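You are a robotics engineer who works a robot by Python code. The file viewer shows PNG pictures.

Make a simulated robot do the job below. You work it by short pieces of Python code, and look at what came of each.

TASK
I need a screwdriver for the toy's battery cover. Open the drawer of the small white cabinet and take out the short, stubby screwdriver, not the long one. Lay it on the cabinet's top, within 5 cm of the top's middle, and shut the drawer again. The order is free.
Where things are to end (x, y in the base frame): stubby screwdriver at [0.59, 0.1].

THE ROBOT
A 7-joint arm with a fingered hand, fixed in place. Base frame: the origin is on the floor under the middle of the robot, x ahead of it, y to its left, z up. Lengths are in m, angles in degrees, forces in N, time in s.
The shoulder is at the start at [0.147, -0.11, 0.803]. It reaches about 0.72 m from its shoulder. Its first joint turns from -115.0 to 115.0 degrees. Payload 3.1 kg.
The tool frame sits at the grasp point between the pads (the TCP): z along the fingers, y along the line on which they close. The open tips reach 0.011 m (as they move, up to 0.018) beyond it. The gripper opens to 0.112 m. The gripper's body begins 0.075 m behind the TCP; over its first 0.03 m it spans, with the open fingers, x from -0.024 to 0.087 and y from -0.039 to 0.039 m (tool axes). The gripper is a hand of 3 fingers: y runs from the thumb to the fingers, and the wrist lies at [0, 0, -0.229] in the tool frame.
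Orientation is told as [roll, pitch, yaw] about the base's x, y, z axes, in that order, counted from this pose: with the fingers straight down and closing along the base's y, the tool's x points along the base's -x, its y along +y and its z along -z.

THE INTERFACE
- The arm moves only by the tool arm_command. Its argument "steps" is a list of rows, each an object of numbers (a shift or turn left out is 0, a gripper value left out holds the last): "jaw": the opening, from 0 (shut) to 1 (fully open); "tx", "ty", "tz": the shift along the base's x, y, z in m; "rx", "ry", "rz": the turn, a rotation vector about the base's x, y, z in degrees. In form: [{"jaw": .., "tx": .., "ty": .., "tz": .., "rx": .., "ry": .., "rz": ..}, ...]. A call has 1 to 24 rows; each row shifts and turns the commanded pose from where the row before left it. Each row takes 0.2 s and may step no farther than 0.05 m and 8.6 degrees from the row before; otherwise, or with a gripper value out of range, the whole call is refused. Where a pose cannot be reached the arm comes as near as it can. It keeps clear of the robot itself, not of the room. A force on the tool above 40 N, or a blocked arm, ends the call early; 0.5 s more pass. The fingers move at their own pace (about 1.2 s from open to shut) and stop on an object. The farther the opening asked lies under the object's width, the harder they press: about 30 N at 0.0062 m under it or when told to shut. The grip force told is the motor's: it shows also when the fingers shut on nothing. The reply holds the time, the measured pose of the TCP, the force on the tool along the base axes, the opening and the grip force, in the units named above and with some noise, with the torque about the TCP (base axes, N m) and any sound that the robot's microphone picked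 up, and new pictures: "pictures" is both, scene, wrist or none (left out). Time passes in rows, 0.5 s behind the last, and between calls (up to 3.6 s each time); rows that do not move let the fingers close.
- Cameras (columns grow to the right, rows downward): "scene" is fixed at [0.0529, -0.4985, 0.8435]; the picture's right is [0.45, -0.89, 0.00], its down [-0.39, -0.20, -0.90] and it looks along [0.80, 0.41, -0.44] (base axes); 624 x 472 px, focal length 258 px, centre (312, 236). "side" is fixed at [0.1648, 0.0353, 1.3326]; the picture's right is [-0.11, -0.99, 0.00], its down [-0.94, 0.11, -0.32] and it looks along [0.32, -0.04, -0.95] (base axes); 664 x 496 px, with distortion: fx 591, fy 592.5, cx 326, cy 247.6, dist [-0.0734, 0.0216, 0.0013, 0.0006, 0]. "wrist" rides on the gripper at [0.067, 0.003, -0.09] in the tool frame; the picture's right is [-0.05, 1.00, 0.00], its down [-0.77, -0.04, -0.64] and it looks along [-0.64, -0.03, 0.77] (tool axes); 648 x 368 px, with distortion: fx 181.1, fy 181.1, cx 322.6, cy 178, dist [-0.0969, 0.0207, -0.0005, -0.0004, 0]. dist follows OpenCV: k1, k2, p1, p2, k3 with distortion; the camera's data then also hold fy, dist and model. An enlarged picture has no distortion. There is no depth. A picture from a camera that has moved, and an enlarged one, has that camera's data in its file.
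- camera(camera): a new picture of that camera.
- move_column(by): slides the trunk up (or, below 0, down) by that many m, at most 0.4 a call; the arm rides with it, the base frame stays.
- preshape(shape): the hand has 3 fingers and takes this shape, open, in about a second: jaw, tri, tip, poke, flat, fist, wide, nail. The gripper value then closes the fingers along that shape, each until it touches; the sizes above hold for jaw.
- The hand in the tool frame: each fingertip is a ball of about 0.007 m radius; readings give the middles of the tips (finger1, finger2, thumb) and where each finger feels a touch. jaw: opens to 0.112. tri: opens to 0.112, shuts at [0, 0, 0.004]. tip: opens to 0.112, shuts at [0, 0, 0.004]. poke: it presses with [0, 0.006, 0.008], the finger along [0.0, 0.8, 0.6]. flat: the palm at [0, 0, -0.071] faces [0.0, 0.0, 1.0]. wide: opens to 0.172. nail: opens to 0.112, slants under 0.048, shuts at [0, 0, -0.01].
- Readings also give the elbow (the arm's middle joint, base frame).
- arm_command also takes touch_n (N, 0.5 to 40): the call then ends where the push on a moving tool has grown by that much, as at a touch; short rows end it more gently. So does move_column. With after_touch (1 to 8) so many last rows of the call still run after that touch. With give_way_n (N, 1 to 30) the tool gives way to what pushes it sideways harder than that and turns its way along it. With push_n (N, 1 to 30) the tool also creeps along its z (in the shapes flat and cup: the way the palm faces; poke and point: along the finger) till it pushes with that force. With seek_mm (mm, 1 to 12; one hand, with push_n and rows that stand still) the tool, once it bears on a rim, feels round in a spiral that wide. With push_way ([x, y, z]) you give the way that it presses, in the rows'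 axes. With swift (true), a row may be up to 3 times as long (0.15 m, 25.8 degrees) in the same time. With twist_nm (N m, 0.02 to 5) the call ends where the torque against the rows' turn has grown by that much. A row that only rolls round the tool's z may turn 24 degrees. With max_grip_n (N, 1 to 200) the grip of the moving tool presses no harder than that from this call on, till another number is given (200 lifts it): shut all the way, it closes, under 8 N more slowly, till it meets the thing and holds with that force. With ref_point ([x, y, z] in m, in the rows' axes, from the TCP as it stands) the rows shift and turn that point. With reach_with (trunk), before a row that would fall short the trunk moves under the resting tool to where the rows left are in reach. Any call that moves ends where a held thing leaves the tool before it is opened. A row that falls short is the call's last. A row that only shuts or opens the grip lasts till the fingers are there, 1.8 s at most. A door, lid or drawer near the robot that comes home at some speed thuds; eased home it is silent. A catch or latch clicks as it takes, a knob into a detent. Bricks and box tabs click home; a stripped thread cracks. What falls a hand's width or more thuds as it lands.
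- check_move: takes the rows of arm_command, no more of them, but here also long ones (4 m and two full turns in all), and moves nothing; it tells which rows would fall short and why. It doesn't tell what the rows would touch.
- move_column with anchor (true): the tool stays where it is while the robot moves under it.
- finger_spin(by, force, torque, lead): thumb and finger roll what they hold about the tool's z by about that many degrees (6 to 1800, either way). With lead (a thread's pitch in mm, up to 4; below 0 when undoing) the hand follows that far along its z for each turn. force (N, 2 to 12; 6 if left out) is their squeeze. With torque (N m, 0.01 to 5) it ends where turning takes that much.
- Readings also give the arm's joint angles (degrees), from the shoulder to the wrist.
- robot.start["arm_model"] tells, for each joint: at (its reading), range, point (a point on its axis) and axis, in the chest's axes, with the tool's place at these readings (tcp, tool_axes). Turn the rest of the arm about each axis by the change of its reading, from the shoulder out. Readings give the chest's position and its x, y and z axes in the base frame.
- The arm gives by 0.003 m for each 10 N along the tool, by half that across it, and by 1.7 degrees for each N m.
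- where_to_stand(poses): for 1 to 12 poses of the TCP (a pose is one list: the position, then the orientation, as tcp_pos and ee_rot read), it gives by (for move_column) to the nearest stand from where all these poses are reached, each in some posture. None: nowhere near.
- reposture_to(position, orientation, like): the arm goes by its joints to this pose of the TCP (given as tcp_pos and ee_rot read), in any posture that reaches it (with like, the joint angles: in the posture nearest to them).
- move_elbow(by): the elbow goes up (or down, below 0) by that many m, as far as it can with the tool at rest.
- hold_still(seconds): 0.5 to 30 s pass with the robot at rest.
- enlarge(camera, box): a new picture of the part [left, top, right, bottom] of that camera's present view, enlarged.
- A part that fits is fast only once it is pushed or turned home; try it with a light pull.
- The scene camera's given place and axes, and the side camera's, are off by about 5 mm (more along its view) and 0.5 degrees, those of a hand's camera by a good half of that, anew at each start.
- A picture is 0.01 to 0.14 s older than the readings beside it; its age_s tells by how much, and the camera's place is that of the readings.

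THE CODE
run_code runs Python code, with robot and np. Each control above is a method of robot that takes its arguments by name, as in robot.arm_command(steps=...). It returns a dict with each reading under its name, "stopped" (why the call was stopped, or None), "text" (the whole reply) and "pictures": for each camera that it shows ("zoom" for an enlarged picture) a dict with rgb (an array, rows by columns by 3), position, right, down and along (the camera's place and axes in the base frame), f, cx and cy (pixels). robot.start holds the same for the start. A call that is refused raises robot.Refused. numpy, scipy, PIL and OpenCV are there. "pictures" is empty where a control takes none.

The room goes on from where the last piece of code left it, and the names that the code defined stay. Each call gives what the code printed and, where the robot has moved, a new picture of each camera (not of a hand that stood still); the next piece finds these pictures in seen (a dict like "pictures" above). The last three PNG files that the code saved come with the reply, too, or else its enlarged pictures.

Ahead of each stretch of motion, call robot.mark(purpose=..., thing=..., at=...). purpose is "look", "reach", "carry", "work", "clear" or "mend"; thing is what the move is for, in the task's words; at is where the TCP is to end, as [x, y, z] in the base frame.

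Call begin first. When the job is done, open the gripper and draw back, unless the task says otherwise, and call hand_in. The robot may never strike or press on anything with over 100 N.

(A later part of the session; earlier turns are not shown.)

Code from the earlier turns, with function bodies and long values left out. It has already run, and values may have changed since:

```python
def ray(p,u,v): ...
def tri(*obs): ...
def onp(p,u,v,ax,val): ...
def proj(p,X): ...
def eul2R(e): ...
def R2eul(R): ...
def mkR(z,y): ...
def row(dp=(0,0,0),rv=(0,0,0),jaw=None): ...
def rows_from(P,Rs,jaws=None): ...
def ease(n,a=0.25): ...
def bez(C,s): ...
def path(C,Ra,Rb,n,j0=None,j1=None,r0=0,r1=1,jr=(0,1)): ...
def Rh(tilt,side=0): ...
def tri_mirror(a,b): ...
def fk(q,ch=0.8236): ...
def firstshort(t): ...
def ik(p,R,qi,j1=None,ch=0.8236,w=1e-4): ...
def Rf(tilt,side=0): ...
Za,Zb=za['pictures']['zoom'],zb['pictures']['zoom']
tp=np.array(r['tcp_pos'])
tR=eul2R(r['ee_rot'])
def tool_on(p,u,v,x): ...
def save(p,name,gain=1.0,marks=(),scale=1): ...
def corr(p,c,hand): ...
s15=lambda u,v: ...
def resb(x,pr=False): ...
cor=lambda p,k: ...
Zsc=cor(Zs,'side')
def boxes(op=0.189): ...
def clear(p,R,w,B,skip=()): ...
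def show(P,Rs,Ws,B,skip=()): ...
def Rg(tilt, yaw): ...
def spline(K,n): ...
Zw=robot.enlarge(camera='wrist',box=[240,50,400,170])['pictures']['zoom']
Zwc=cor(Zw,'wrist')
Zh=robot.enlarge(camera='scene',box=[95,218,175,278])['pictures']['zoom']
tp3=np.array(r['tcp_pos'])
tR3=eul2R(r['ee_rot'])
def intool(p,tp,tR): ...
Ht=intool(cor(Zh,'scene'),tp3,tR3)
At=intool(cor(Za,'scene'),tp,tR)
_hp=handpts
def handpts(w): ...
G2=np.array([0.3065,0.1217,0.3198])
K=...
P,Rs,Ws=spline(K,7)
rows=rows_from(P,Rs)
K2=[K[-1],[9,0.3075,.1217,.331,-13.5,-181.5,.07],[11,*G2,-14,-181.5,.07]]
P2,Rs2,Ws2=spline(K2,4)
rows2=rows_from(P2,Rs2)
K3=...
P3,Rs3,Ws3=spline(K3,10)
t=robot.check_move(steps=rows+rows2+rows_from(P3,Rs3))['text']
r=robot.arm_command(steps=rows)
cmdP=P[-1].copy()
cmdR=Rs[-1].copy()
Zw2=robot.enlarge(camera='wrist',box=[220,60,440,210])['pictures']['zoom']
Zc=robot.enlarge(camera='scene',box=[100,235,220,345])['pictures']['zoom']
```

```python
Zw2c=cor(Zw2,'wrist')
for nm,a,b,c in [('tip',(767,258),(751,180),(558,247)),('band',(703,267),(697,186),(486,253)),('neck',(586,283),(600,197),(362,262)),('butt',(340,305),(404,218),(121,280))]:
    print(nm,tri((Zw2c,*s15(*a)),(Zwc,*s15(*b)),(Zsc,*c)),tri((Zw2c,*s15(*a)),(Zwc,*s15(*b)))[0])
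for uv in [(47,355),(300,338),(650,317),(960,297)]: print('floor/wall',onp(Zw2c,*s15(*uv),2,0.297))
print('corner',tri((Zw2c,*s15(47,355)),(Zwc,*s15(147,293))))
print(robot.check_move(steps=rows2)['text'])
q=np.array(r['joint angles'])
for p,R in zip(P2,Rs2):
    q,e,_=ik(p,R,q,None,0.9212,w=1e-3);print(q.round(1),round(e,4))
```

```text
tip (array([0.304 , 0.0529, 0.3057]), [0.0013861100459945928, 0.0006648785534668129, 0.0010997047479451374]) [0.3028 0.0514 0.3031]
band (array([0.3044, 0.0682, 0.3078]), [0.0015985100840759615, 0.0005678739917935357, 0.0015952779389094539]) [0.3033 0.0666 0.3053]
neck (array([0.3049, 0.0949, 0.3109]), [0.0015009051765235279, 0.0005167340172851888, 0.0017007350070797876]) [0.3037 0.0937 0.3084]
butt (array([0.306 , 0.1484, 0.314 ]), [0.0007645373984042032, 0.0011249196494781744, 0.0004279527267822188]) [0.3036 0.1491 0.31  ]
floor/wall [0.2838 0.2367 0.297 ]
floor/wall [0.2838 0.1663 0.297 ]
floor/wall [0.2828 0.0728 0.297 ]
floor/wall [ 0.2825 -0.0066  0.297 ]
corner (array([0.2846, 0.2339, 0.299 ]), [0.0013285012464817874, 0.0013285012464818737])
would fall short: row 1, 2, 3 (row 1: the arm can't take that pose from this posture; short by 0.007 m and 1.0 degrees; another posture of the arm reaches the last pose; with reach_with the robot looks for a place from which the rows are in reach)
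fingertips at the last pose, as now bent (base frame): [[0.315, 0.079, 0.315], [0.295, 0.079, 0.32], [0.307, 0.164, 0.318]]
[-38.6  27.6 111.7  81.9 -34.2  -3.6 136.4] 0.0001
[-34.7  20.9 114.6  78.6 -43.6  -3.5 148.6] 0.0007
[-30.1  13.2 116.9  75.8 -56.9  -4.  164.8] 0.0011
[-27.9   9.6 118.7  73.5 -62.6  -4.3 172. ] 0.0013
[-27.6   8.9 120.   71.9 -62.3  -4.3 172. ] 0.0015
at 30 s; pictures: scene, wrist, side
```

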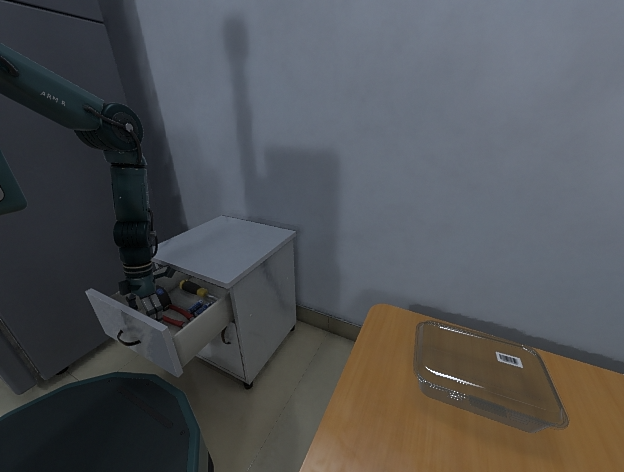

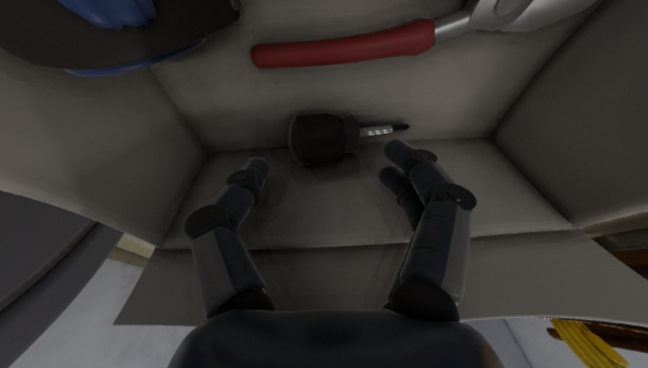

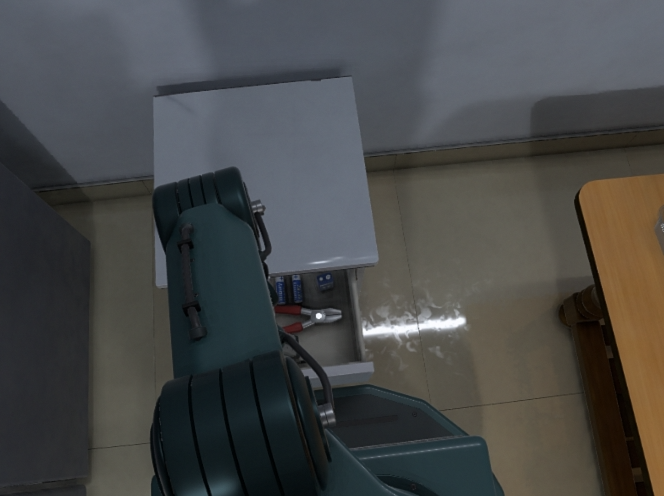

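```python
fin=[row([-0.0023,0,-0.002],jaw=0.56)]
t=robot.check_move(steps=fin)['text'];print(t)
show([cmdP+[0,0,-.015],cmdP+[0,0,-.030],cmdP+[-.0023,0,-.032]],[cmdR]*3,[.07]*3,boxes())
assert t.startswith('every')
robot.mark(purpose='reach',thing='stubby screwdriver',at=[0.306,0.1217,0.318])
r=robot.move_column(by=-0.030,touch_n=4);print(r['text'])
Zw3=robot.enlarge(camera='wrist',box=[220,80,440,230])['pictures']['zoom'];save(Zw3,'a.png',3,scale=1.5)
Zc=robot.enlarge(camera='scene',box=[100,245,220,355])['pictures']['zoom'];save(Zc,'b.png',2.2)
```

```text
every row is in reach
fingertips at the last pose, as now bent (base frame): [[0.315, 0.079, 0.343], [0.295, 0.079, 0.347], [0.307, 0.164, 0.346]]
[0.308 0.122 0.335] [  0. -11. 178.] wr [0.352 0.122 0.56 ] panel 6 inner 7 top 16
[0.308 0.122 0.32 ] [  0. -11. 178.] wr [0.352 0.122 0.545] panel 5 inner 7 top 24
[0.306 0.122 0.318] [  0. -11. 178.] wr [0.35  0.122 0.543] panel 2 inner 4 tape 24
t: 32.2
tcp_pos: [0.308, 0.1217, 0.3206]
ee_rot: [0.5, -11.1, 178.3]
wrist_force: [-0.2, 0.6, 0.1]
ft_torque: [0.01, -0.02, 0.02]
gripper_width: 0.0686
gripper_force: 0.1
shape: jaw
fingertips: [[0.0098, 0.0418, 0.0036], [-0.0102, 0.0431, 0.004], [0.0002, -0.0433, 0.0033]]
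joint angles: [-37.8, 27.0, 111.8, 81.9, -35.0, -3.5, 137.1]
elbow: [0.3717, 0.1247, 0.7747]
trunk travel left (down, up): [-0.469, 0.521]
chest position: [0.0013, 0.0013, 0.8935]
chest axes: [[1.0, 0.0, -0.0014], [0.0, 1.0, -0.0022], [0.0014, 0.0022, 1.0]]
at 32 s; pictures: scene, wrist, side, a.png, b.png
```

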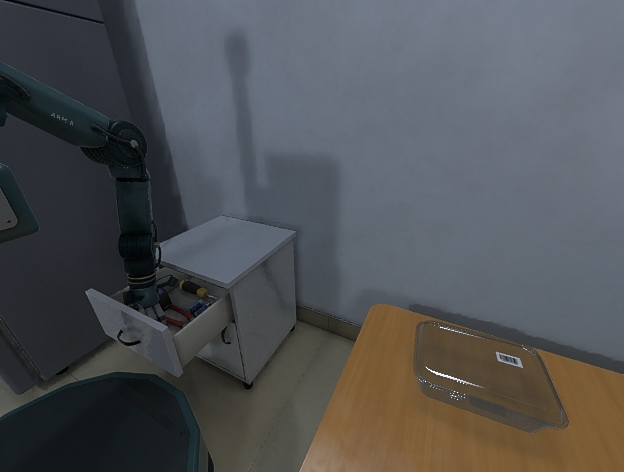

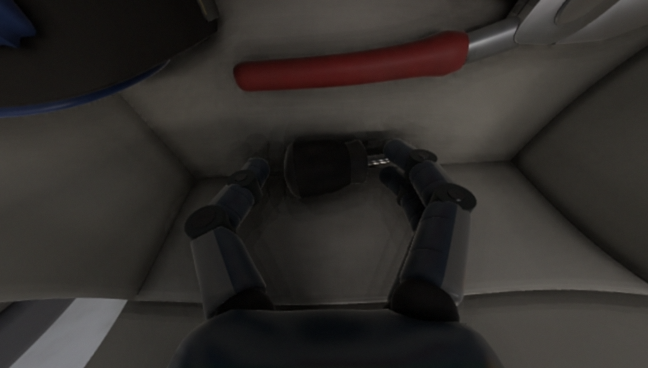

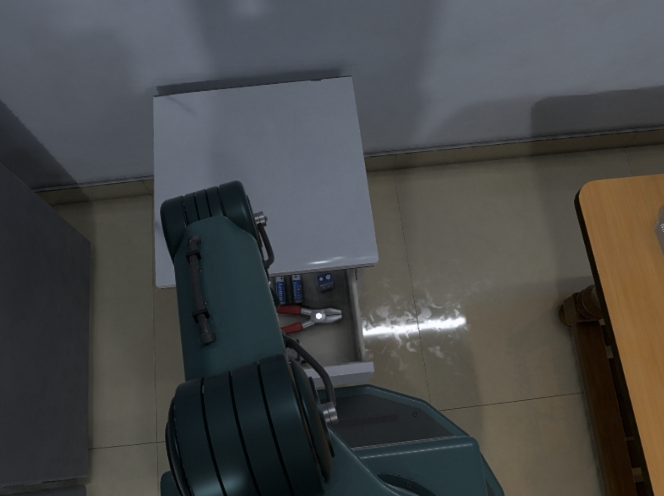

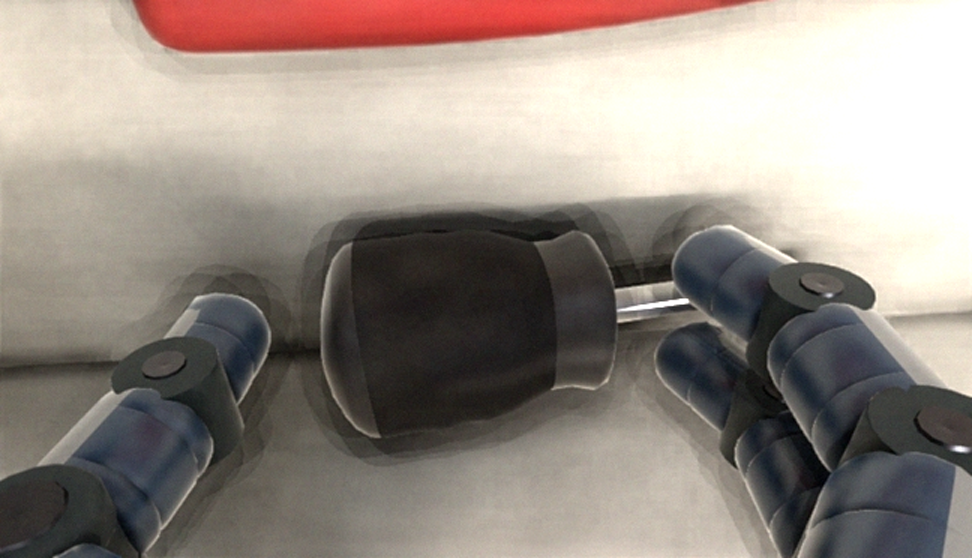

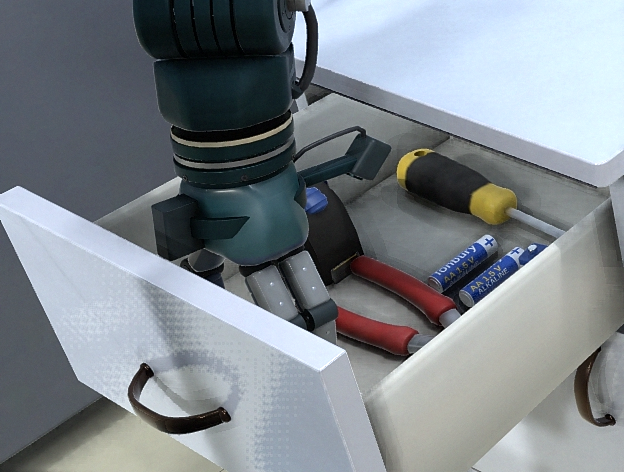

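```python
Zw3c=cor(Zw3,'wrist')
print(tri((Zw3c,*s15(617,307)),(Zw2c,*s15(586,283)),(Zsc,362,262)),tri((Zw3c,*s15(321,342)),(Zw2c,*s15(340,305)),(Zsc,121,280)))
cmdP=cmdP+[0,0,-0.03]
fin=[row([-0.002,0,-0.003],jaw=0.57),row(jaw=0)]
r=robot.arm_command(steps=fin,max_grip_n=14);print(r['text'])
cmdP=cmdP+[-0.002,0,-0.003]
Zw4=robot.enlarge(camera='wrist',box=[220,80,440,230])['pictures']['zoom'];save(Zw4,'a.png',3,scale=1.5)
```

```text
(array([0.3054, 0.0942, 0.3112]), [0.0019021003255749918, 0.0007323350845218772, 0.002517595043319638]) (array([0.3064, 0.1484, 0.3151]), [0.0009483036798903554, 0.0010708827422627382, 0.00022437496607856922])
t: 33.8
tcp_pos: [0.3066, 0.1204, 0.3194]
ee_rot: [0.4, -11.1, 178.4]
wrist_force: [0.1, 1.0, 0.2]
ft_torque: [0.0, 0.01, 0.0]
gripper_width: 0.0463
gripper_force: 13.7
shape: jaw
fingertips: [[0.0101, 0.0294, 0.0038], [-0.0108, 0.0285, 0.0043], [-0.0002, -0.0318, 0.0033]]
touch: [[0.009, 0.0243, 0.0044], [-0.0091, 0.0248, 0.004], [-0.0003, -0.0271, 0.0041]]
joint angles: [-37.7, 26.9, 112.4, 81.3, -35.1, -3.5, 137.1]
elbow: [0.3713, 0.1232, 0.7718]
joints allow a turn about the tool's z of: [40.0, -360.0]
trunk travel left (down, up): [-0.469, 0.521]
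chest position: [0.0012, 0.0014, 0.8936]
chest axes: [[1.0, 0.0, -0.0014], [0.0, 1.0, -0.0022], [0.0014, 0.0022, 1.0]]
at 34 s; pictures: scene, wrist, side, a.png
```

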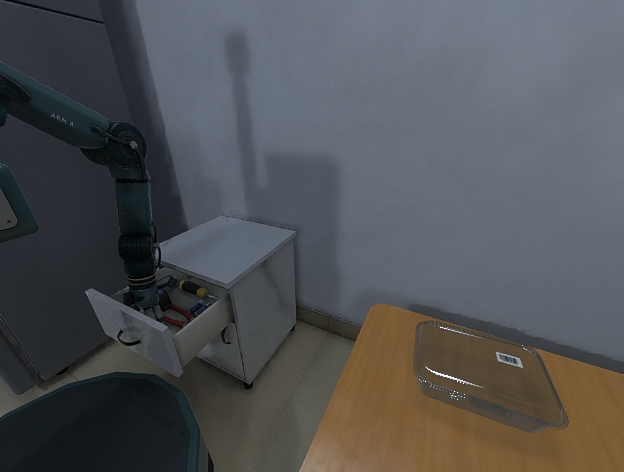

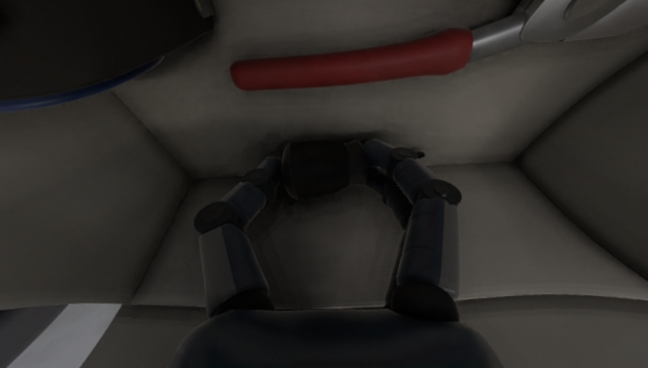

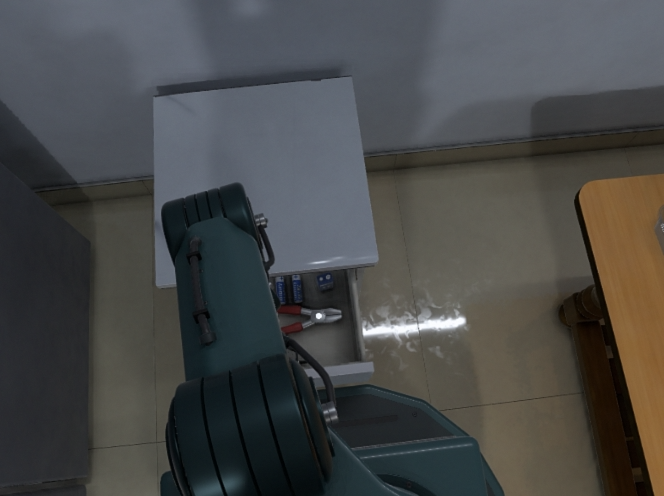

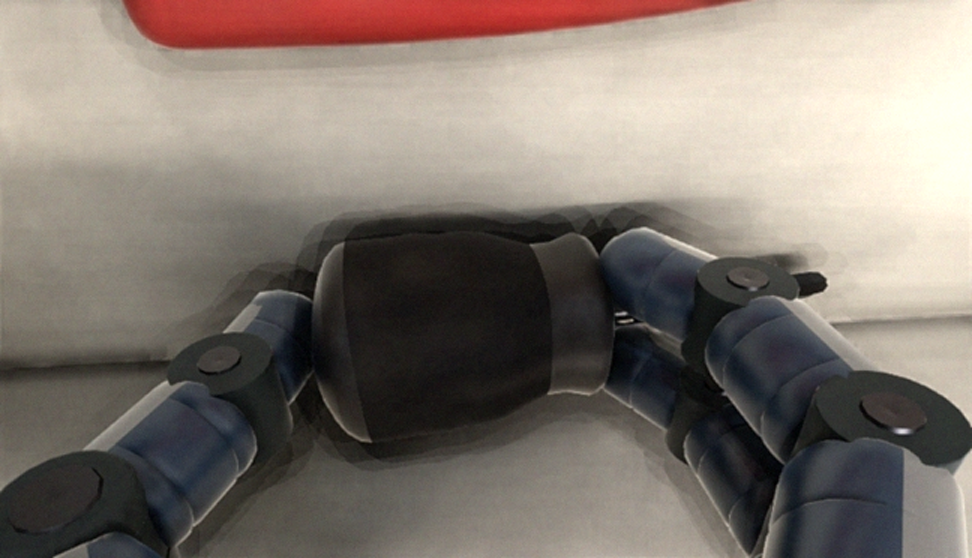

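```python
K=[[0,*cmdP,-11,-181.5,.047],
   [2,0.3075,.1217,.332,-10.7,-181.5,.047],
   [4,0.3085,.1217,.368,-9,-181.5,.047],
   [6,0.310,.1217,.425,-5,-181.3,.047],
   [8,0.322,.121,.482,0,-181,.047],
   [10,0.370,.120,.519,0,-180.5,.047],
   [13,0.470,.117,.527,0,-180,.047],
   [16,0.560,.114,.514,6,-180,.047],
   [18,0.587,.113,.498,9.5,-180,.047],
   [20,0.592,.113,.486,10,-180,.047]]
P,Rs,Ws=spline(K,20);show(P,Rs,Ws,boxes());rows=rows_from(P,Rs)
t=robot.check_move(steps=rows+[row([0,0,-.015])])['text'];print(t)
q=np.array(r['joint angles'])
for p,R in zip(P,Rs):
    q,e,_=ik(p,R,q,None,0.8935,w=1e-4);print(q.round(0),round(e,4))
```

```text
[0.306 0.122 0.317] [  0. -11. 178.] wr [0.35  0.122 0.542] panel 3 inner 5 tape 24
[0.307 0.122 0.322] [  0. -11. 178.] wr [0.35  0.122 0.547] panel 3 inner 5 top 24
[0.308 0.122 0.332] [  0. -11. 178.] wr [0.35  0.122 0.557] panel 3 inner 6 top 19
[0.308 0.122 0.347] [  0. -10. 178.] wr [0.348 0.122 0.573] inner 6 top 11 panel 13
[0.308 0.122 0.368] [  0.  -9. 178.] wr [0.344 0.122 0.594] inner 7 top 12 panel 14
[0.309 0.122 0.395] [  0.  -7. 179.] wr [0.338 0.122 0.622] inner 8 panel 14 top 22
[0.31  0.122 0.425] [  0.  -5. 179.] wr [0.33  0.122 0.653] panel 15 inner 28 top 49
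[0.314 0.121 0.455] [  0.  -2. 179.] wr [0.322 0.121 0.684] panel 28 inner 57 top 81
[0.322 0.121 0.482] [  0.   0. 179.] wr [0.322 0.121 0.711] panel 53 inner 85 top 90
[0.341 0.121 0.505] [  0.   0. 179.] wr [0.341 0.121 0.734] top 82 panel 83 body 113
[0.37  0.12  0.519] [  0.   0. 180.] wr [0.37  0.12  0.748] top 71 body 101 panel 113
[0.401 0.119 0.523] [  0.   0. 180.] wr [0.401 0.119 0.752] top 63 body 88 panel 139
[0.436 0.118 0.526] [  0.   0. 180.] wr [0.436 0.118 0.755] top 65 body 83 wl 149
[0.47  0.117 0.527] [   0.    0. -180.] wr [0.47  0.117 0.756] top 66 body 84 wl 152
[0.503 0.116 0.525] [   0.    1. -180.] wr [0.499 0.116 0.754] top 63 body 81 wl 158
[0.536 0.115 0.52 ] [   0.    4. -180.] wr [0.521 0.115 0.748] top 58 body 76 wl 168
[0.56  0.114 0.514] [   0.    6. -180.] wr [0.536 0.114 0.742] top 52 body 70 wl 178
[0.577 0.113 0.506] [   0.    8. -180.] wr [0.545 0.113 0.733] top 44 body 62 wl 185
[0.587 0.113 0.498] [   0.   10. -180.] wr [0.549 0.113 0.724] top 35 body 53 wl 187
[0.591 0.113 0.492] [   0.   10. -180.] wr [0.551 0.113 0.717] top 29 body 47 wl 186
[0.592 0.113 0.486] [   0.   10. -180.] wr [0.552 0.113 0.712] top 23 body 41 wl 184
every row is in reach
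fingertips at the last pose, as now bent (base frame): [[0.603, 0.083, 0.47], [0.583, 0.083, 0.467], [0.593, 0.144, 0.47]]
[-36.  23. 113.  80. -40.  -4. 144.] 0.0
[-37.  25. 112.  82. -34.  -4. 137.] 0.0
[-36.  22. 109.  87. -25.  -6. 129.] 0.0
[-34.  19. 106.  93. -17.  -9. 123.] 0.0
[-32.  17. 101. 101. -11. -13. 118.] 0.0
[-32.  15.  95. 110.  -7. -18. 115.] 0.0
[-32.  15.  88. 120.  -4. -23. 112.] 0.0
[-32.  14.  81. 129.  -1. -29. 111.] 0.0
[-32.  14.  75. 135.  -0. -30. 109.] 0.0
[-31.  14.  67. 137.  -0. -24. 108.] 0.0
[-29.  13.  62. 134.  -0. -15. 106.] 0.0
[-27.  12.  60. 127.  -0.  -8. 105.] 0.0
[-25.  12.  60. 119.   2.   1. 102.] 0.0
[-24.  12.  62. 110.   0.   8. 102.] 0.0
[-23.  11.  65. 101.  -1.  14. 102.] 0.0
[-22.  11.  68.  93.  -2.  16. 103.] 0.0
[-21.  11.  71.  86.  -4.  17. 104.] 0.0
[-21.  11.  74.  81.  -5.  17. 105.] 0.0
[-21.  11.  77.  78.  -6.  16. 106.] 0.0
[-21.  11.  79.  75.  -6.  16. 106.] 0.0
[-20.  10.  80.  74.  -6.  16. 106.] 0.0
at 34 s; pictures: scene, wrist, side
```

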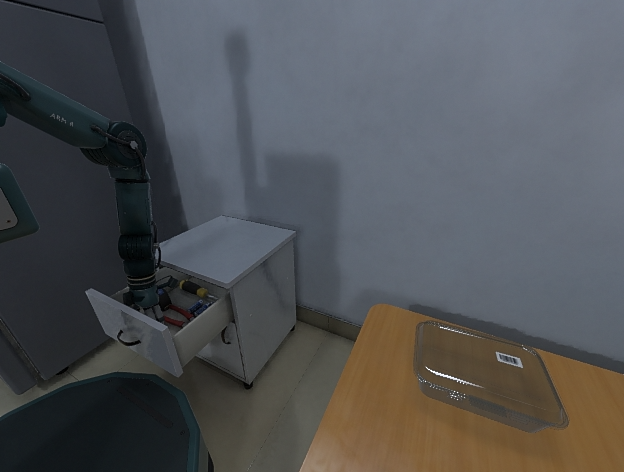

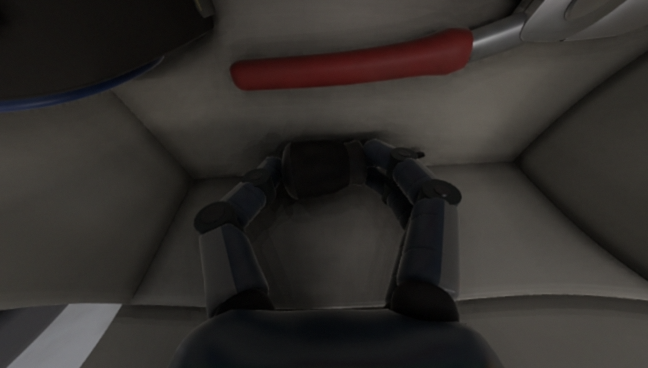

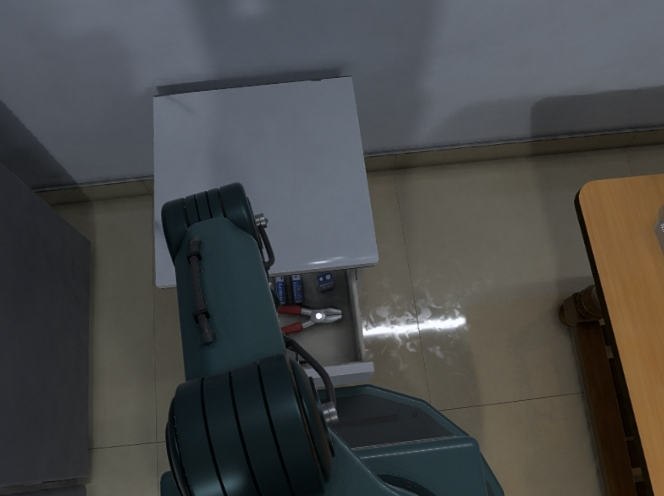

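```python
robot.mark(purpose='carry',thing='stubby screwdriver',at=[0.592,0.113,0.473])
r=robot.arm_command(steps=rows);print(r['text'])
cmdP=P[-1].copy();cmdR=Rs[-1].copy()
Zw5=robot.enlarge(camera='wrist',box=[220,80,440,230])['pictures']['zoom'];save(Zw5,'a.png',1.6,scale=1.5)
Zc=robot.enlarge(camera='scene',box=[185,205,255,260])['pictures']['zoom'];save(Zc,'b.png',1.8)
```

```text
t: 38.2
tcp_pos: [0.5935, 0.1111, 0.4872]
ee_rot: [0.1, 9.9, -179.8]
wrist_force: [0.4, 0.3, -1.3]
ft_torque: [0.03, 0.01, -0.01]
gripper_width: 0.0463
gripper_force: 13.9
shape: jaw
fingertips: [[0.0107, 0.0276, 0.0038], [-0.0108, 0.0285, 0.0043], [-0.0002, -0.0318, 0.0033]]
touch: [[0.0091, 0.024, 0.0035], [-0.009, 0.0256, 0.0038], [0.0006, -0.0268, 0.0047]]
joint angles: [-24.5, 16.2, 79.6, 74.2, -4.9, 16.2, 102.6]
elbow: [0.4212, 0.09, 0.9062]
joints allow a turn about the tool's z of: [80.0, -290.0]
trunk travel left (down, up): [-0.469, 0.521]
chest position: [0.0023, 0.0009, 0.8933]
chest axes: [[1.0, 0.0, -0.0022], [0.0, 1.0, -0.0019], [0.0022, 0.0019, 1.0]]
at 38 s; pictures: scene, wrist, side, a.png, b.png
```

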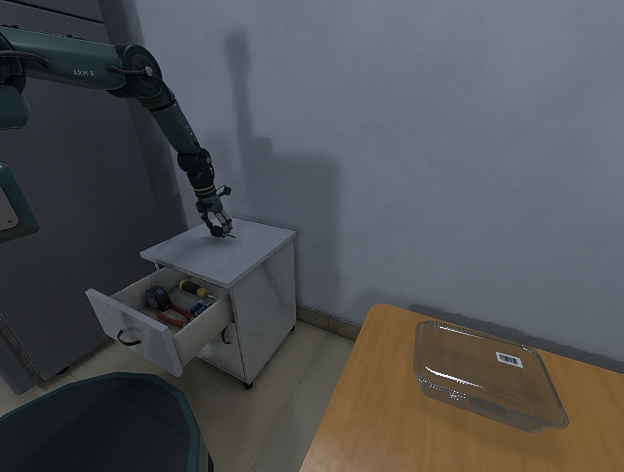

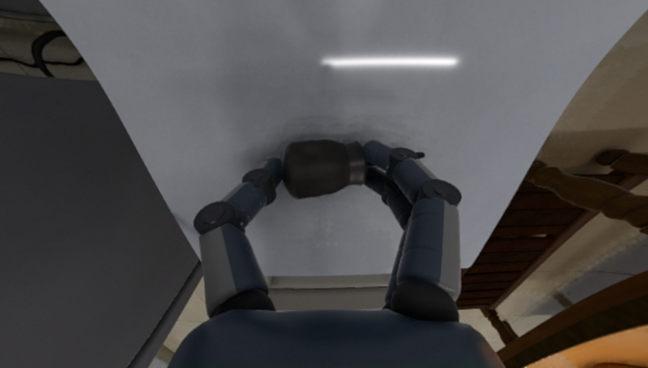

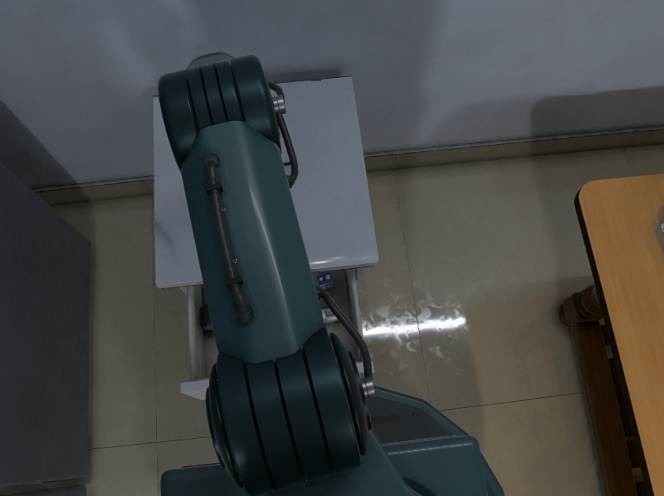

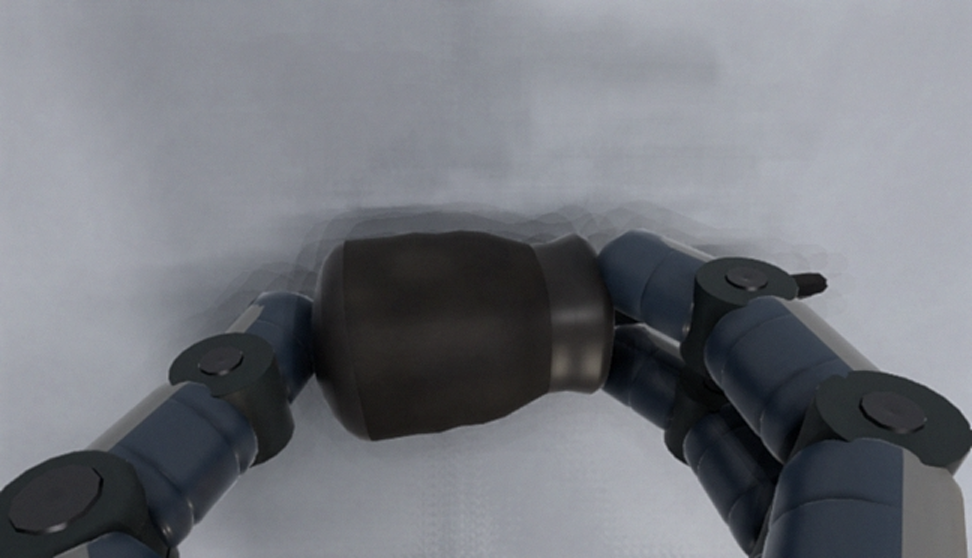

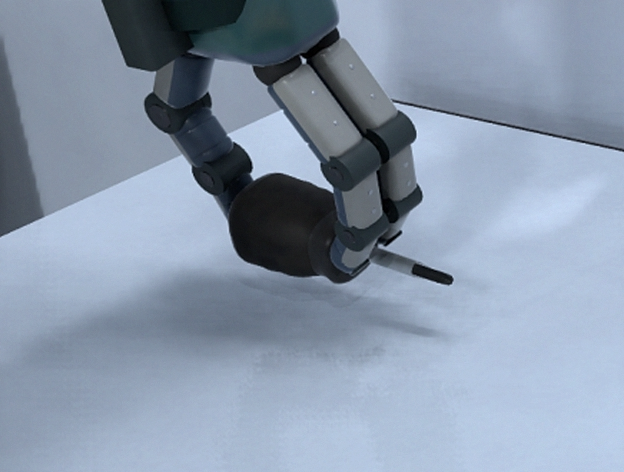

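```python
r=robot.arm_command(steps=[row([0,0,-.004]),row([0,0,-.004])]+[row([0,0,-.002])]*6,touch_n=2.0);print(r['text'])
Zc=robot.enlarge(camera='scene',box=[195,215,250,255])['pictures']['zoom'];save(Zc,'b.png',1.8)
```

```text
t: 40.3
tcp_pos: [0.5934, 0.1139, 0.4719]
ee_rot: [0.1, 9.9, -179.8]
wrist_force: [0.8, 0.3, 1.5]
ft_torque: [0.03, 0.0, -0.01]
gripper_width: 0.0463
gripper_force: 14.1
shape: jaw
fingertips: [[0.0107, 0.0276, 0.0038], [-0.0108, 0.0285, 0.0043], [-0.0002, -0.0318, 0.0033]]
touch: [[0.0092, 0.0237, 0.0042], [-0.0091, 0.0249, 0.004], [0.0004, -0.0262, 0.0039]]
joint angles: [-24.1, 15.6, 83.4, 70.4, -5.0, 16.3, 103.0]
elbow: [0.4255, 0.0935, 0.8846]
joints allow a turn about the tool's z of: [80.0, -290.0]
trunk travel left (down, up): [-0.47, 0.52]
chest position: [0.0021, 0.0009, 0.8933]
chest axes: [[1.0, 0.0, -0.002], [0.0, 1.0, -0.0019], [0.002, 0.0019, 1.0]]
stopped in row 8: the force on the tool changed by as much as was asked; the commanded pose now lies on the row's line, as far along as the tool got
at 40 s; pictures: scene, wrist, side, b.png
```

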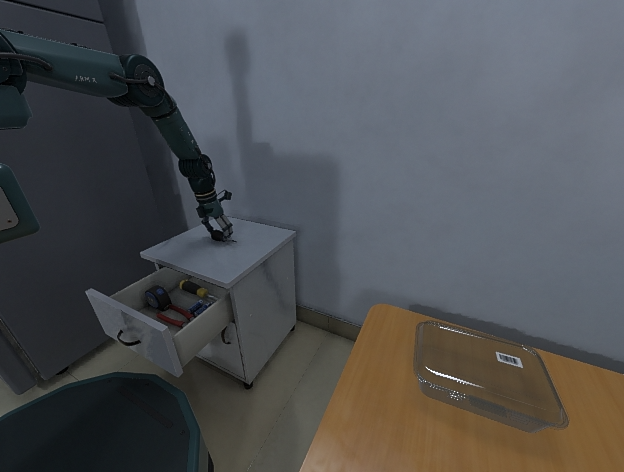

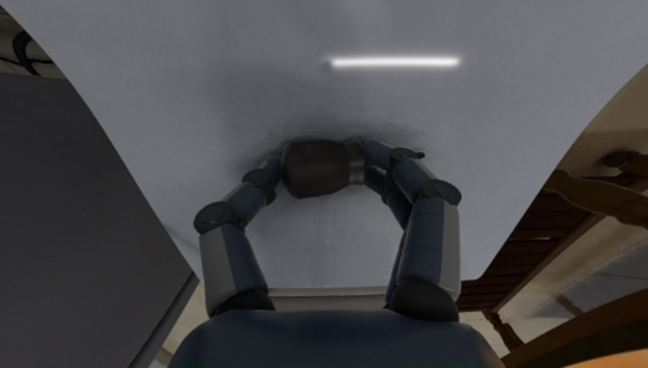

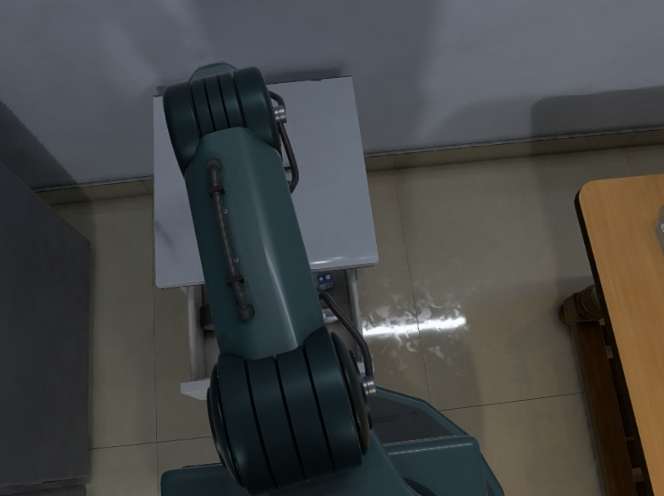

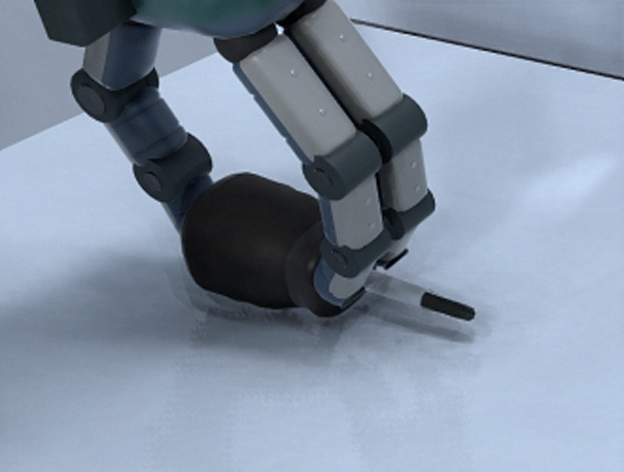

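```python
robot.mark(purpose='clear',thing='stubby screwdriver',at=[0.592,0.113,0.522])
r=robot.arm_command(steps=[row(jaw=0.62)]);print(r['text'])
r=robot.move_column(by=0.05);print(r['text'])
Zw6=robot.enlarge(camera='wrist',box=[220,40,440,190])['pictures']['zoom'];save(Zw6,'a.png',1.4)
Zc=robot.enlarge(camera='scene',box=[195,215,250,255])['pictures']['zoom'];save(Zc,'b.png',1.8)
```

```text
t: 41.6
tcp_pos: [0.5933, 0.1139, 0.4718]
ee_rot: [0.1, 9.9, -179.8]
wrist_force: [-0.2, -0.2, -0.9]
mean force: [-0.38, -0.07, 0.35]
ft_torque: [0.02, 0.0, -0.02]
gripper_width: 0.0687
gripper_force: 0.0
shape: jaw
fingertips: [[0.0101, 0.041, 0.0037], [-0.0101, 0.0412, 0.0042], [-0.0002, -0.0433, 0.0034]]
joint angles: [-24.1, 15.6, 83.4, 70.4, -5.1, 16.3, 103.1]
elbow: [0.4255, 0.0935, 0.8846]
joints allow a turn about the tool's z of: [80.0, -290.0]
trunk travel left (down, up): [-0.47, 0.52]
chest position: [0.0022, 0.0009, 0.8933]
chest axes: [[1.0, 0.0, -0.0021], [0.0, 1.0, -0.0019], [0.0021, 0.0019, 1.0]]
t: 43.1
tcp_pos: [0.5929, 0.1125, 0.5211]
ee_rot: [0.1, 9.9, -179.8]
wrist_force: [-0.1, -0.2, 1.7]
ft_torque: [0.01, 0.01, -0.02]
gripper_width: 0.0688
gripper_force: 0.1
shape: jaw
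fingertips: [[0.0101, 0.041, 0.0037], [-0.0101, 0.0412, 0.0042], [-0.0002, -0.0433, 0.0034]]
joint angles: [-24.1, 15.5, 81.6, 72.3, -5.1, 16.1, 103.1]
elbow: [0.4251, 0.0893, 0.9356]
trunk travel left (down, up): [-0.514, 0.476]
chest position: [0.0021, 0.0024, 0.9362]
chest axes: [[1.0, 0.0, -0.0021], [0.0, 1.0, -0.0019], [0.0021, 0.0019, 1.0]]
at 43 s; pictures: scene, wrist, side, a.png, b.png
```

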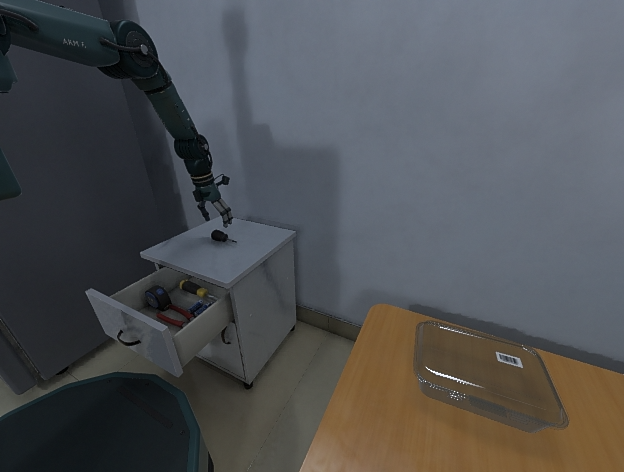

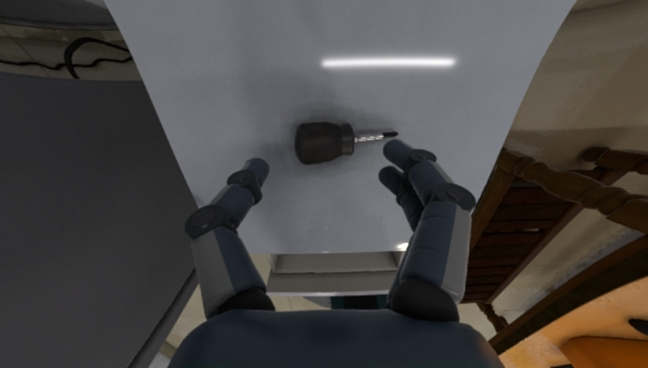

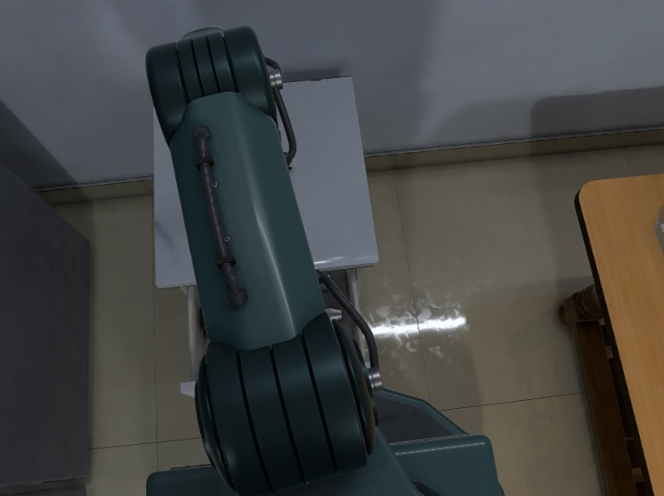

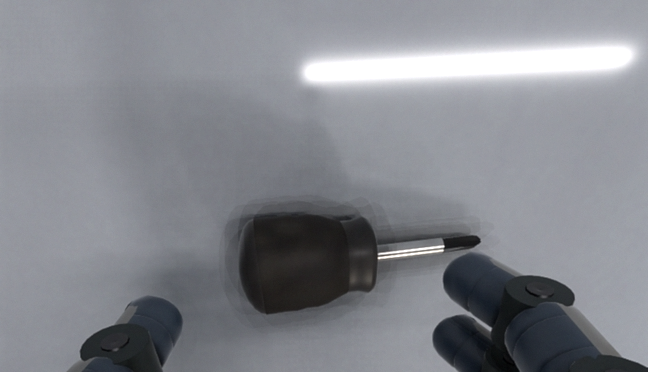

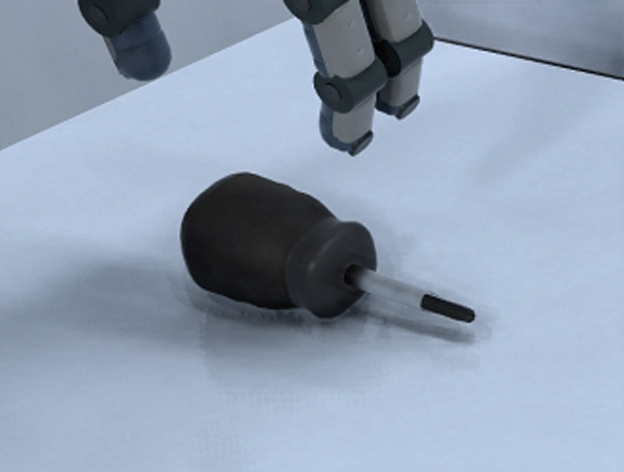

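```python
cmdP=np.array([0.5925,0.113,0.5215])
def plan_back(lean):
    K=[[0,*cmdP,10,-180,.069],
       [2,0.570,.113,.526,8,-180,.055],
       [5,0.470,.110,.518,0,-180,.02],
       [8,0.365,.107,.492,8,-180,.004],
       [11,0.280,.104,.466,26,-180,.004],
       [13,0.240,.102,.444,36,-180,.004],
       [15,0.228,.101,.408,lean-1,-180,.004],
       [17,0.230,.101,.386,lean,-180,.004],
       [18,0.234,.101,.382,lean,-180,.004]]
    return spline(K,18)
for lean in (44,):
    P,Rs,Ws=plan_back(lean);B=boxes();B['shelf']=(np.array(B['shelf'][0])+[0,0,.105],np.array(B['shelf'][1])+[0,0,.105])
    B['sd']=([.575,.04,.45],[.613,.142,.486])
    show(P,Rs,Ws,B);rows=rows_from(P,Rs,Ws/.112)
    print(max(np.linalg.norm([q['rx'],q['ry'],q['rz']]) for q in rows),max(np.linalg.norm([q['tx'],q['ty'],q['tz']]) for q in rows))
    print(robot.check_move(steps=rows+[row([0.034,0,0])]*6)['text'])
    B0=boxes(0);[B0.pop(k) for k in('shelf','wl','wr','inner','tape')]
    show([np.array([0.4495-0.0175,.101,.382])],[Rs[-1]],[.004],B0)
    print(Rs[-1]@[.01,.008,.004])
    q=np.array(r['joint angles'])
    for p,R in list(zip(P,Rs))+[(P[-1]+[d,0,0],Rs[-1]) for d in (.04,.08,.12,.16,.2)]:
        q,e,_=ik(p,R,q,None,0.9362,w=1e-4);print(q.round(0),round(e,4))
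```

```text
[0.592 0.113 0.522] [   0.   10. -180.] wr [0.553 0.113 0.747] sd 22 top 58 body 76
[0.585 0.113 0.525] [   0.    9. -180.] wr [0.548 0.113 0.751] sd 26 top 62 body 80
[0.57  0.113 0.526] [   0.    8. -180.] wr [0.538 0.113 0.753] sd 29 top 63 body 81
[0.544 0.112 0.525] [   0.    5. -180.] wr [0.523 0.112 0.753] sd 34 top 63 body 81
[0.507 0.111 0.522] [   0.    2. -180.] wr [0.5   0.111 0.751] sd 59 top 60 body 78
[0.47  0.11  0.518] [   0.    0. -180.] wr [0.47  0.11  0.747] top 57 body 75 sd 92
[0.435 0.109 0.511] [   0.    1. -180.] wr [0.43  0.109 0.74 ] top 50 body 69 sd 118
[0.399 0.108 0.502] [   0.    4. -180.] wr [0.381 0.108 0.73 ] top 44 body 71 panel 125
[0.365 0.107 0.492] [   0.    8. -180.] wr [0.333 0.107 0.719] top 56 body 86 panel 91
[0.334 0.106 0.484] [  0.  13. 180.] wr [0.282 0.106 0.707] panel 62 top 78 inner 90
[0.305 0.105 0.475] [  0.  20. 180.] wr [0.228 0.105 0.691] panel 38 inner 73 shelf 91
[0.28  0.104 0.466] [  0.  26. 180.] wr [0.18  0.104 0.672] panel 22 inner 61 shelf 87
[0.257 0.103 0.456] [  0.  31. 180.] wr [0.137 0.103 0.652] panel 14 inner 56 bar 91
[0.24  0.102 0.444] [  0.  36. 180.] wr [0.105 0.102 0.629] panel 14 inner 54 bar 78
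[0.232 0.101 0.426] [  0.  40. 180.] wr [0.084 0.101 0.601] panel 12 inner 45 bar 61
[0.228 0.101 0.408] [  0.  43. 180.] wr [0.072 0.101 0.575] panel 16 inner 37 bar 44
[0.229 0.101 0.395] [  0.  44. 180.] wr [0.07  0.101 0.56 ] panel 15 inner 31 bar 31
[0.23  0.101 0.386] [  0.  44. 180.] wr [0.071 0.101 0.551] panel 14 bar 23 inner 29
[0.234 0.101 0.382] [  0.  44. 180.] wr [0.075 0.101 0.547] panel 10 bar 17 inner 25
6.641334569045406 0.03770404635415541
every row is in reach
fingertips at the last pose, as now bent (base frame): [[0.448, 0.059, 0.386], [0.434, 0.059, 0.373], [0.441, 0.143, 0.379]]
[0.432 0.101 0.382] [  0.  44. 180.] wr [0.273 0.101 0.547] panel 1 top 10 body 11
[ 0.01   -0.008   0.0041]
[-24.  15.  82.  71.  -5.  17. 104.] 0.0
[-24.  16.  81.  74.  -5.  16. 103.] 0.0
[-25.  16.  79.  78.  -5.  15. 103.] 0.0
[-26.  17.  77.  84.  -3.  14. 102.] 0.0
[-26.  17.  75.  92.  -1.  11. 100.] 0.0
[-27.  18.  74. 101.   0.   5.  99.] 0.0
[-29.  20.  74. 110.   2.  -6.  98.] 0.0
[-31.  22.  77. 119.   2. -20.  98.] 0.0
[-34.  23.  82. 126.   2. -36.  99.] 0.0
[-37.  25.  91. 130.   3. -53.  99.] 0.0
[-41.  27. 102. 131.   5. -72. 101.] 0.0
[-45.  29. 113. 127.   7. -86. 104.] 0.0
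[-50.  32. 123. 121.   9. -94. 107.] 0.0
[-55.  35. 131. 114.  12. -99. 108.] 0.0
[-59.  38. 138. 103.  14. -99. 109.] 0.0
[-62.  40. 143.  94.  15. -98. 108.] 0.0
[-62.  40. 146.  87.  15. -95. 108.] 0.0
[-62.  40. 148.  83.  15. -93. 107.] 0.0
[-61.  39. 148.  82.  15. -92. 107.] 0.0
[-53.  33. 144.  83.  13. -89. 104.] 0.0
[-47.  30. 139.  83.  11. -85. 101.] 0.0
[-42.  29. 135.  83.   9. -81.  98.] 0.0
[-39.  28. 130.  81.   8. -75.  96.] 0.0
[-37.  27. 127.  77.   7. -68.  94.] 0.0
at 43 s; pictures: scene, wrist, side
```

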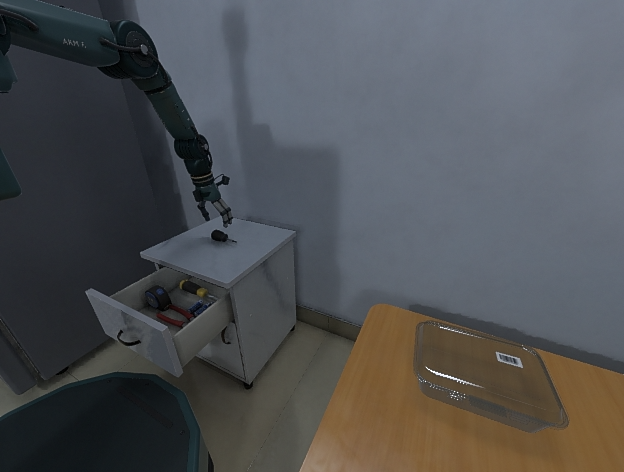

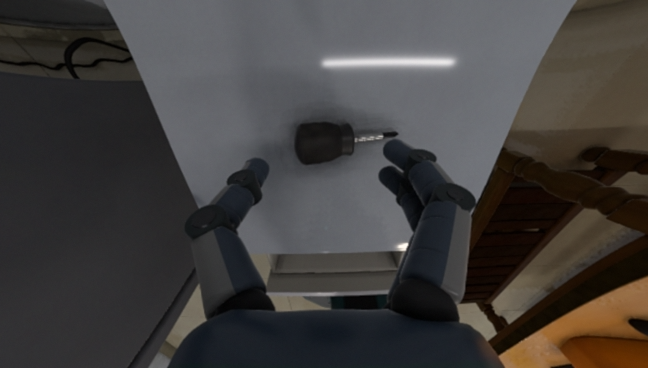

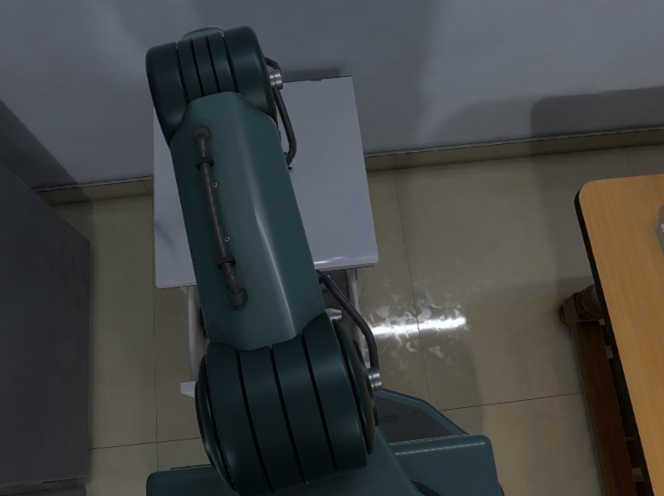

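```python
lean=46
K=[[0,*cmdP,10,-180,.069],
   [2,0.570,.113,.526,8,-180,.055],
   [5,0.470,.110,.518,0,-180,.02],
   [8,0.365,.107,.496,8,-180,.004],
   [11,0.278,.104,.472,27,-180,.004],
   [13,0.237,.102,.452,37,-180,.004],
   [15,0.223,.101,.416,44,-180,.004],
   [17,0.227,.101,.386,lean,-180,.004],
   [19,0.236,.101,.378,lean,-180,.004]]
P,Rs,Ws=spline(K,19);show(P[10:],Rs[10:],Ws[10:],B);rows=rows_from(P,Rs,Ws/.112)
t=robot.check_move(steps=rows+[row([0.04,0,0])]*5)['text'];print(t);assert t.startswith('every')
robot.mark(purpose='reach',thing='drawer front',at=[0.243,0.101,0.378])
r=robot.arm_command(steps=rows);print(r['text'])
cmdP=P[-1].copy();cmdR=Rs[-1].copy()
Zc=robot.enlarge(camera='scene',box=[60,260,240,390])['pictures']['zoom'];save(Zc,'a.png',2.2)
Zd=robot.enlarge(camera='side',box=[150,240,400,430])['pictures']['zoom'];save(Zd,'b.png',2.2)
```

```text
[0.304 0.105 0.481] [  0.  20. 180.] wr [0.224 0.105 0.695] panel 42 inner 77 shelf 85
[0.278 0.104 0.472] [  0.  27. 180.] wr [0.174 0.104 0.676] panel 28 inner 67 shelf 81
[0.254 0.103 0.463] [  0.  32. 180.] wr [0.132 0.103 0.656] panel 21 inner 63 shelf 96
[0.237 0.102 0.452] [  0.  37. 180.] wr [0.099 0.102 0.635] panel 22 inner 62 bar 86
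[0.227 0.101 0.435] [  0.  41. 180.] wr [0.077 0.101 0.607] panel 18 inner 55 bar 70
[0.223 0.101 0.416] [  0.  44. 180.] wr [0.064 0.101 0.581] panel 21 inner 45 bar 53
[0.224 0.101 0.398] [  0.  45. 180.] wr [0.061 0.101 0.559] panel 19 bar 36 inner 36
[0.227 0.101 0.386] [  0.  46. 180.] wr [0.062 0.101 0.545] panel 17 bar 24 inner 32
[0.231 0.101 0.38 ] [  0.  46. 180.] wr [0.066 0.101 0.539] panel 13 bar 17 inner 28
[0.236 0.101 0.378] [  0.  46. 180.] wr [0.071 0.101 0.537] panel 8 bar 13 inner 23
every row is in reach
fingertips at the last pose, as now bent (base frame): [[0.446, 0.059, 0.383], [0.432, 0.059, 0.369], [0.439, 0.143, 0.376]]
t: 47.3
tcp_pos: [0.2371, 0.1029, 0.379]
ee_rot: [0.0, 45.8, -180.0]
wrist_force: [-0.5, 0.0, -0.9]
ft_torque: [0.0, -0.01, 0.01]
gripper_width: 0.0047
gripper_force: 0.2
shape: jaw
fingertips: [[0.0102, 0.0077, 0.0036], [-0.0102, 0.0083, 0.0037], [0.0, -0.0103, 0.0028]]
joint angles: [-61.8, 38.3, 152.0, 73.8, 16.4, -89.3, 106.6]
elbow: [0.2011, 0.1563, 0.7189]
joints allow a turn about the tool's z of: [80.0, 0.0]
trunk travel left (down, up): [-0.52, 0.47]
chest position: [0.0005, 0.0027, 0.9438]
chest axes: [[1.0, 0.0, -0.0001], [0.0, 1.0, -0.0024], [0.0001, 0.0024, 1.0]]
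at 47 s; pictures: scene, wrist, side, a.png, b.png
```

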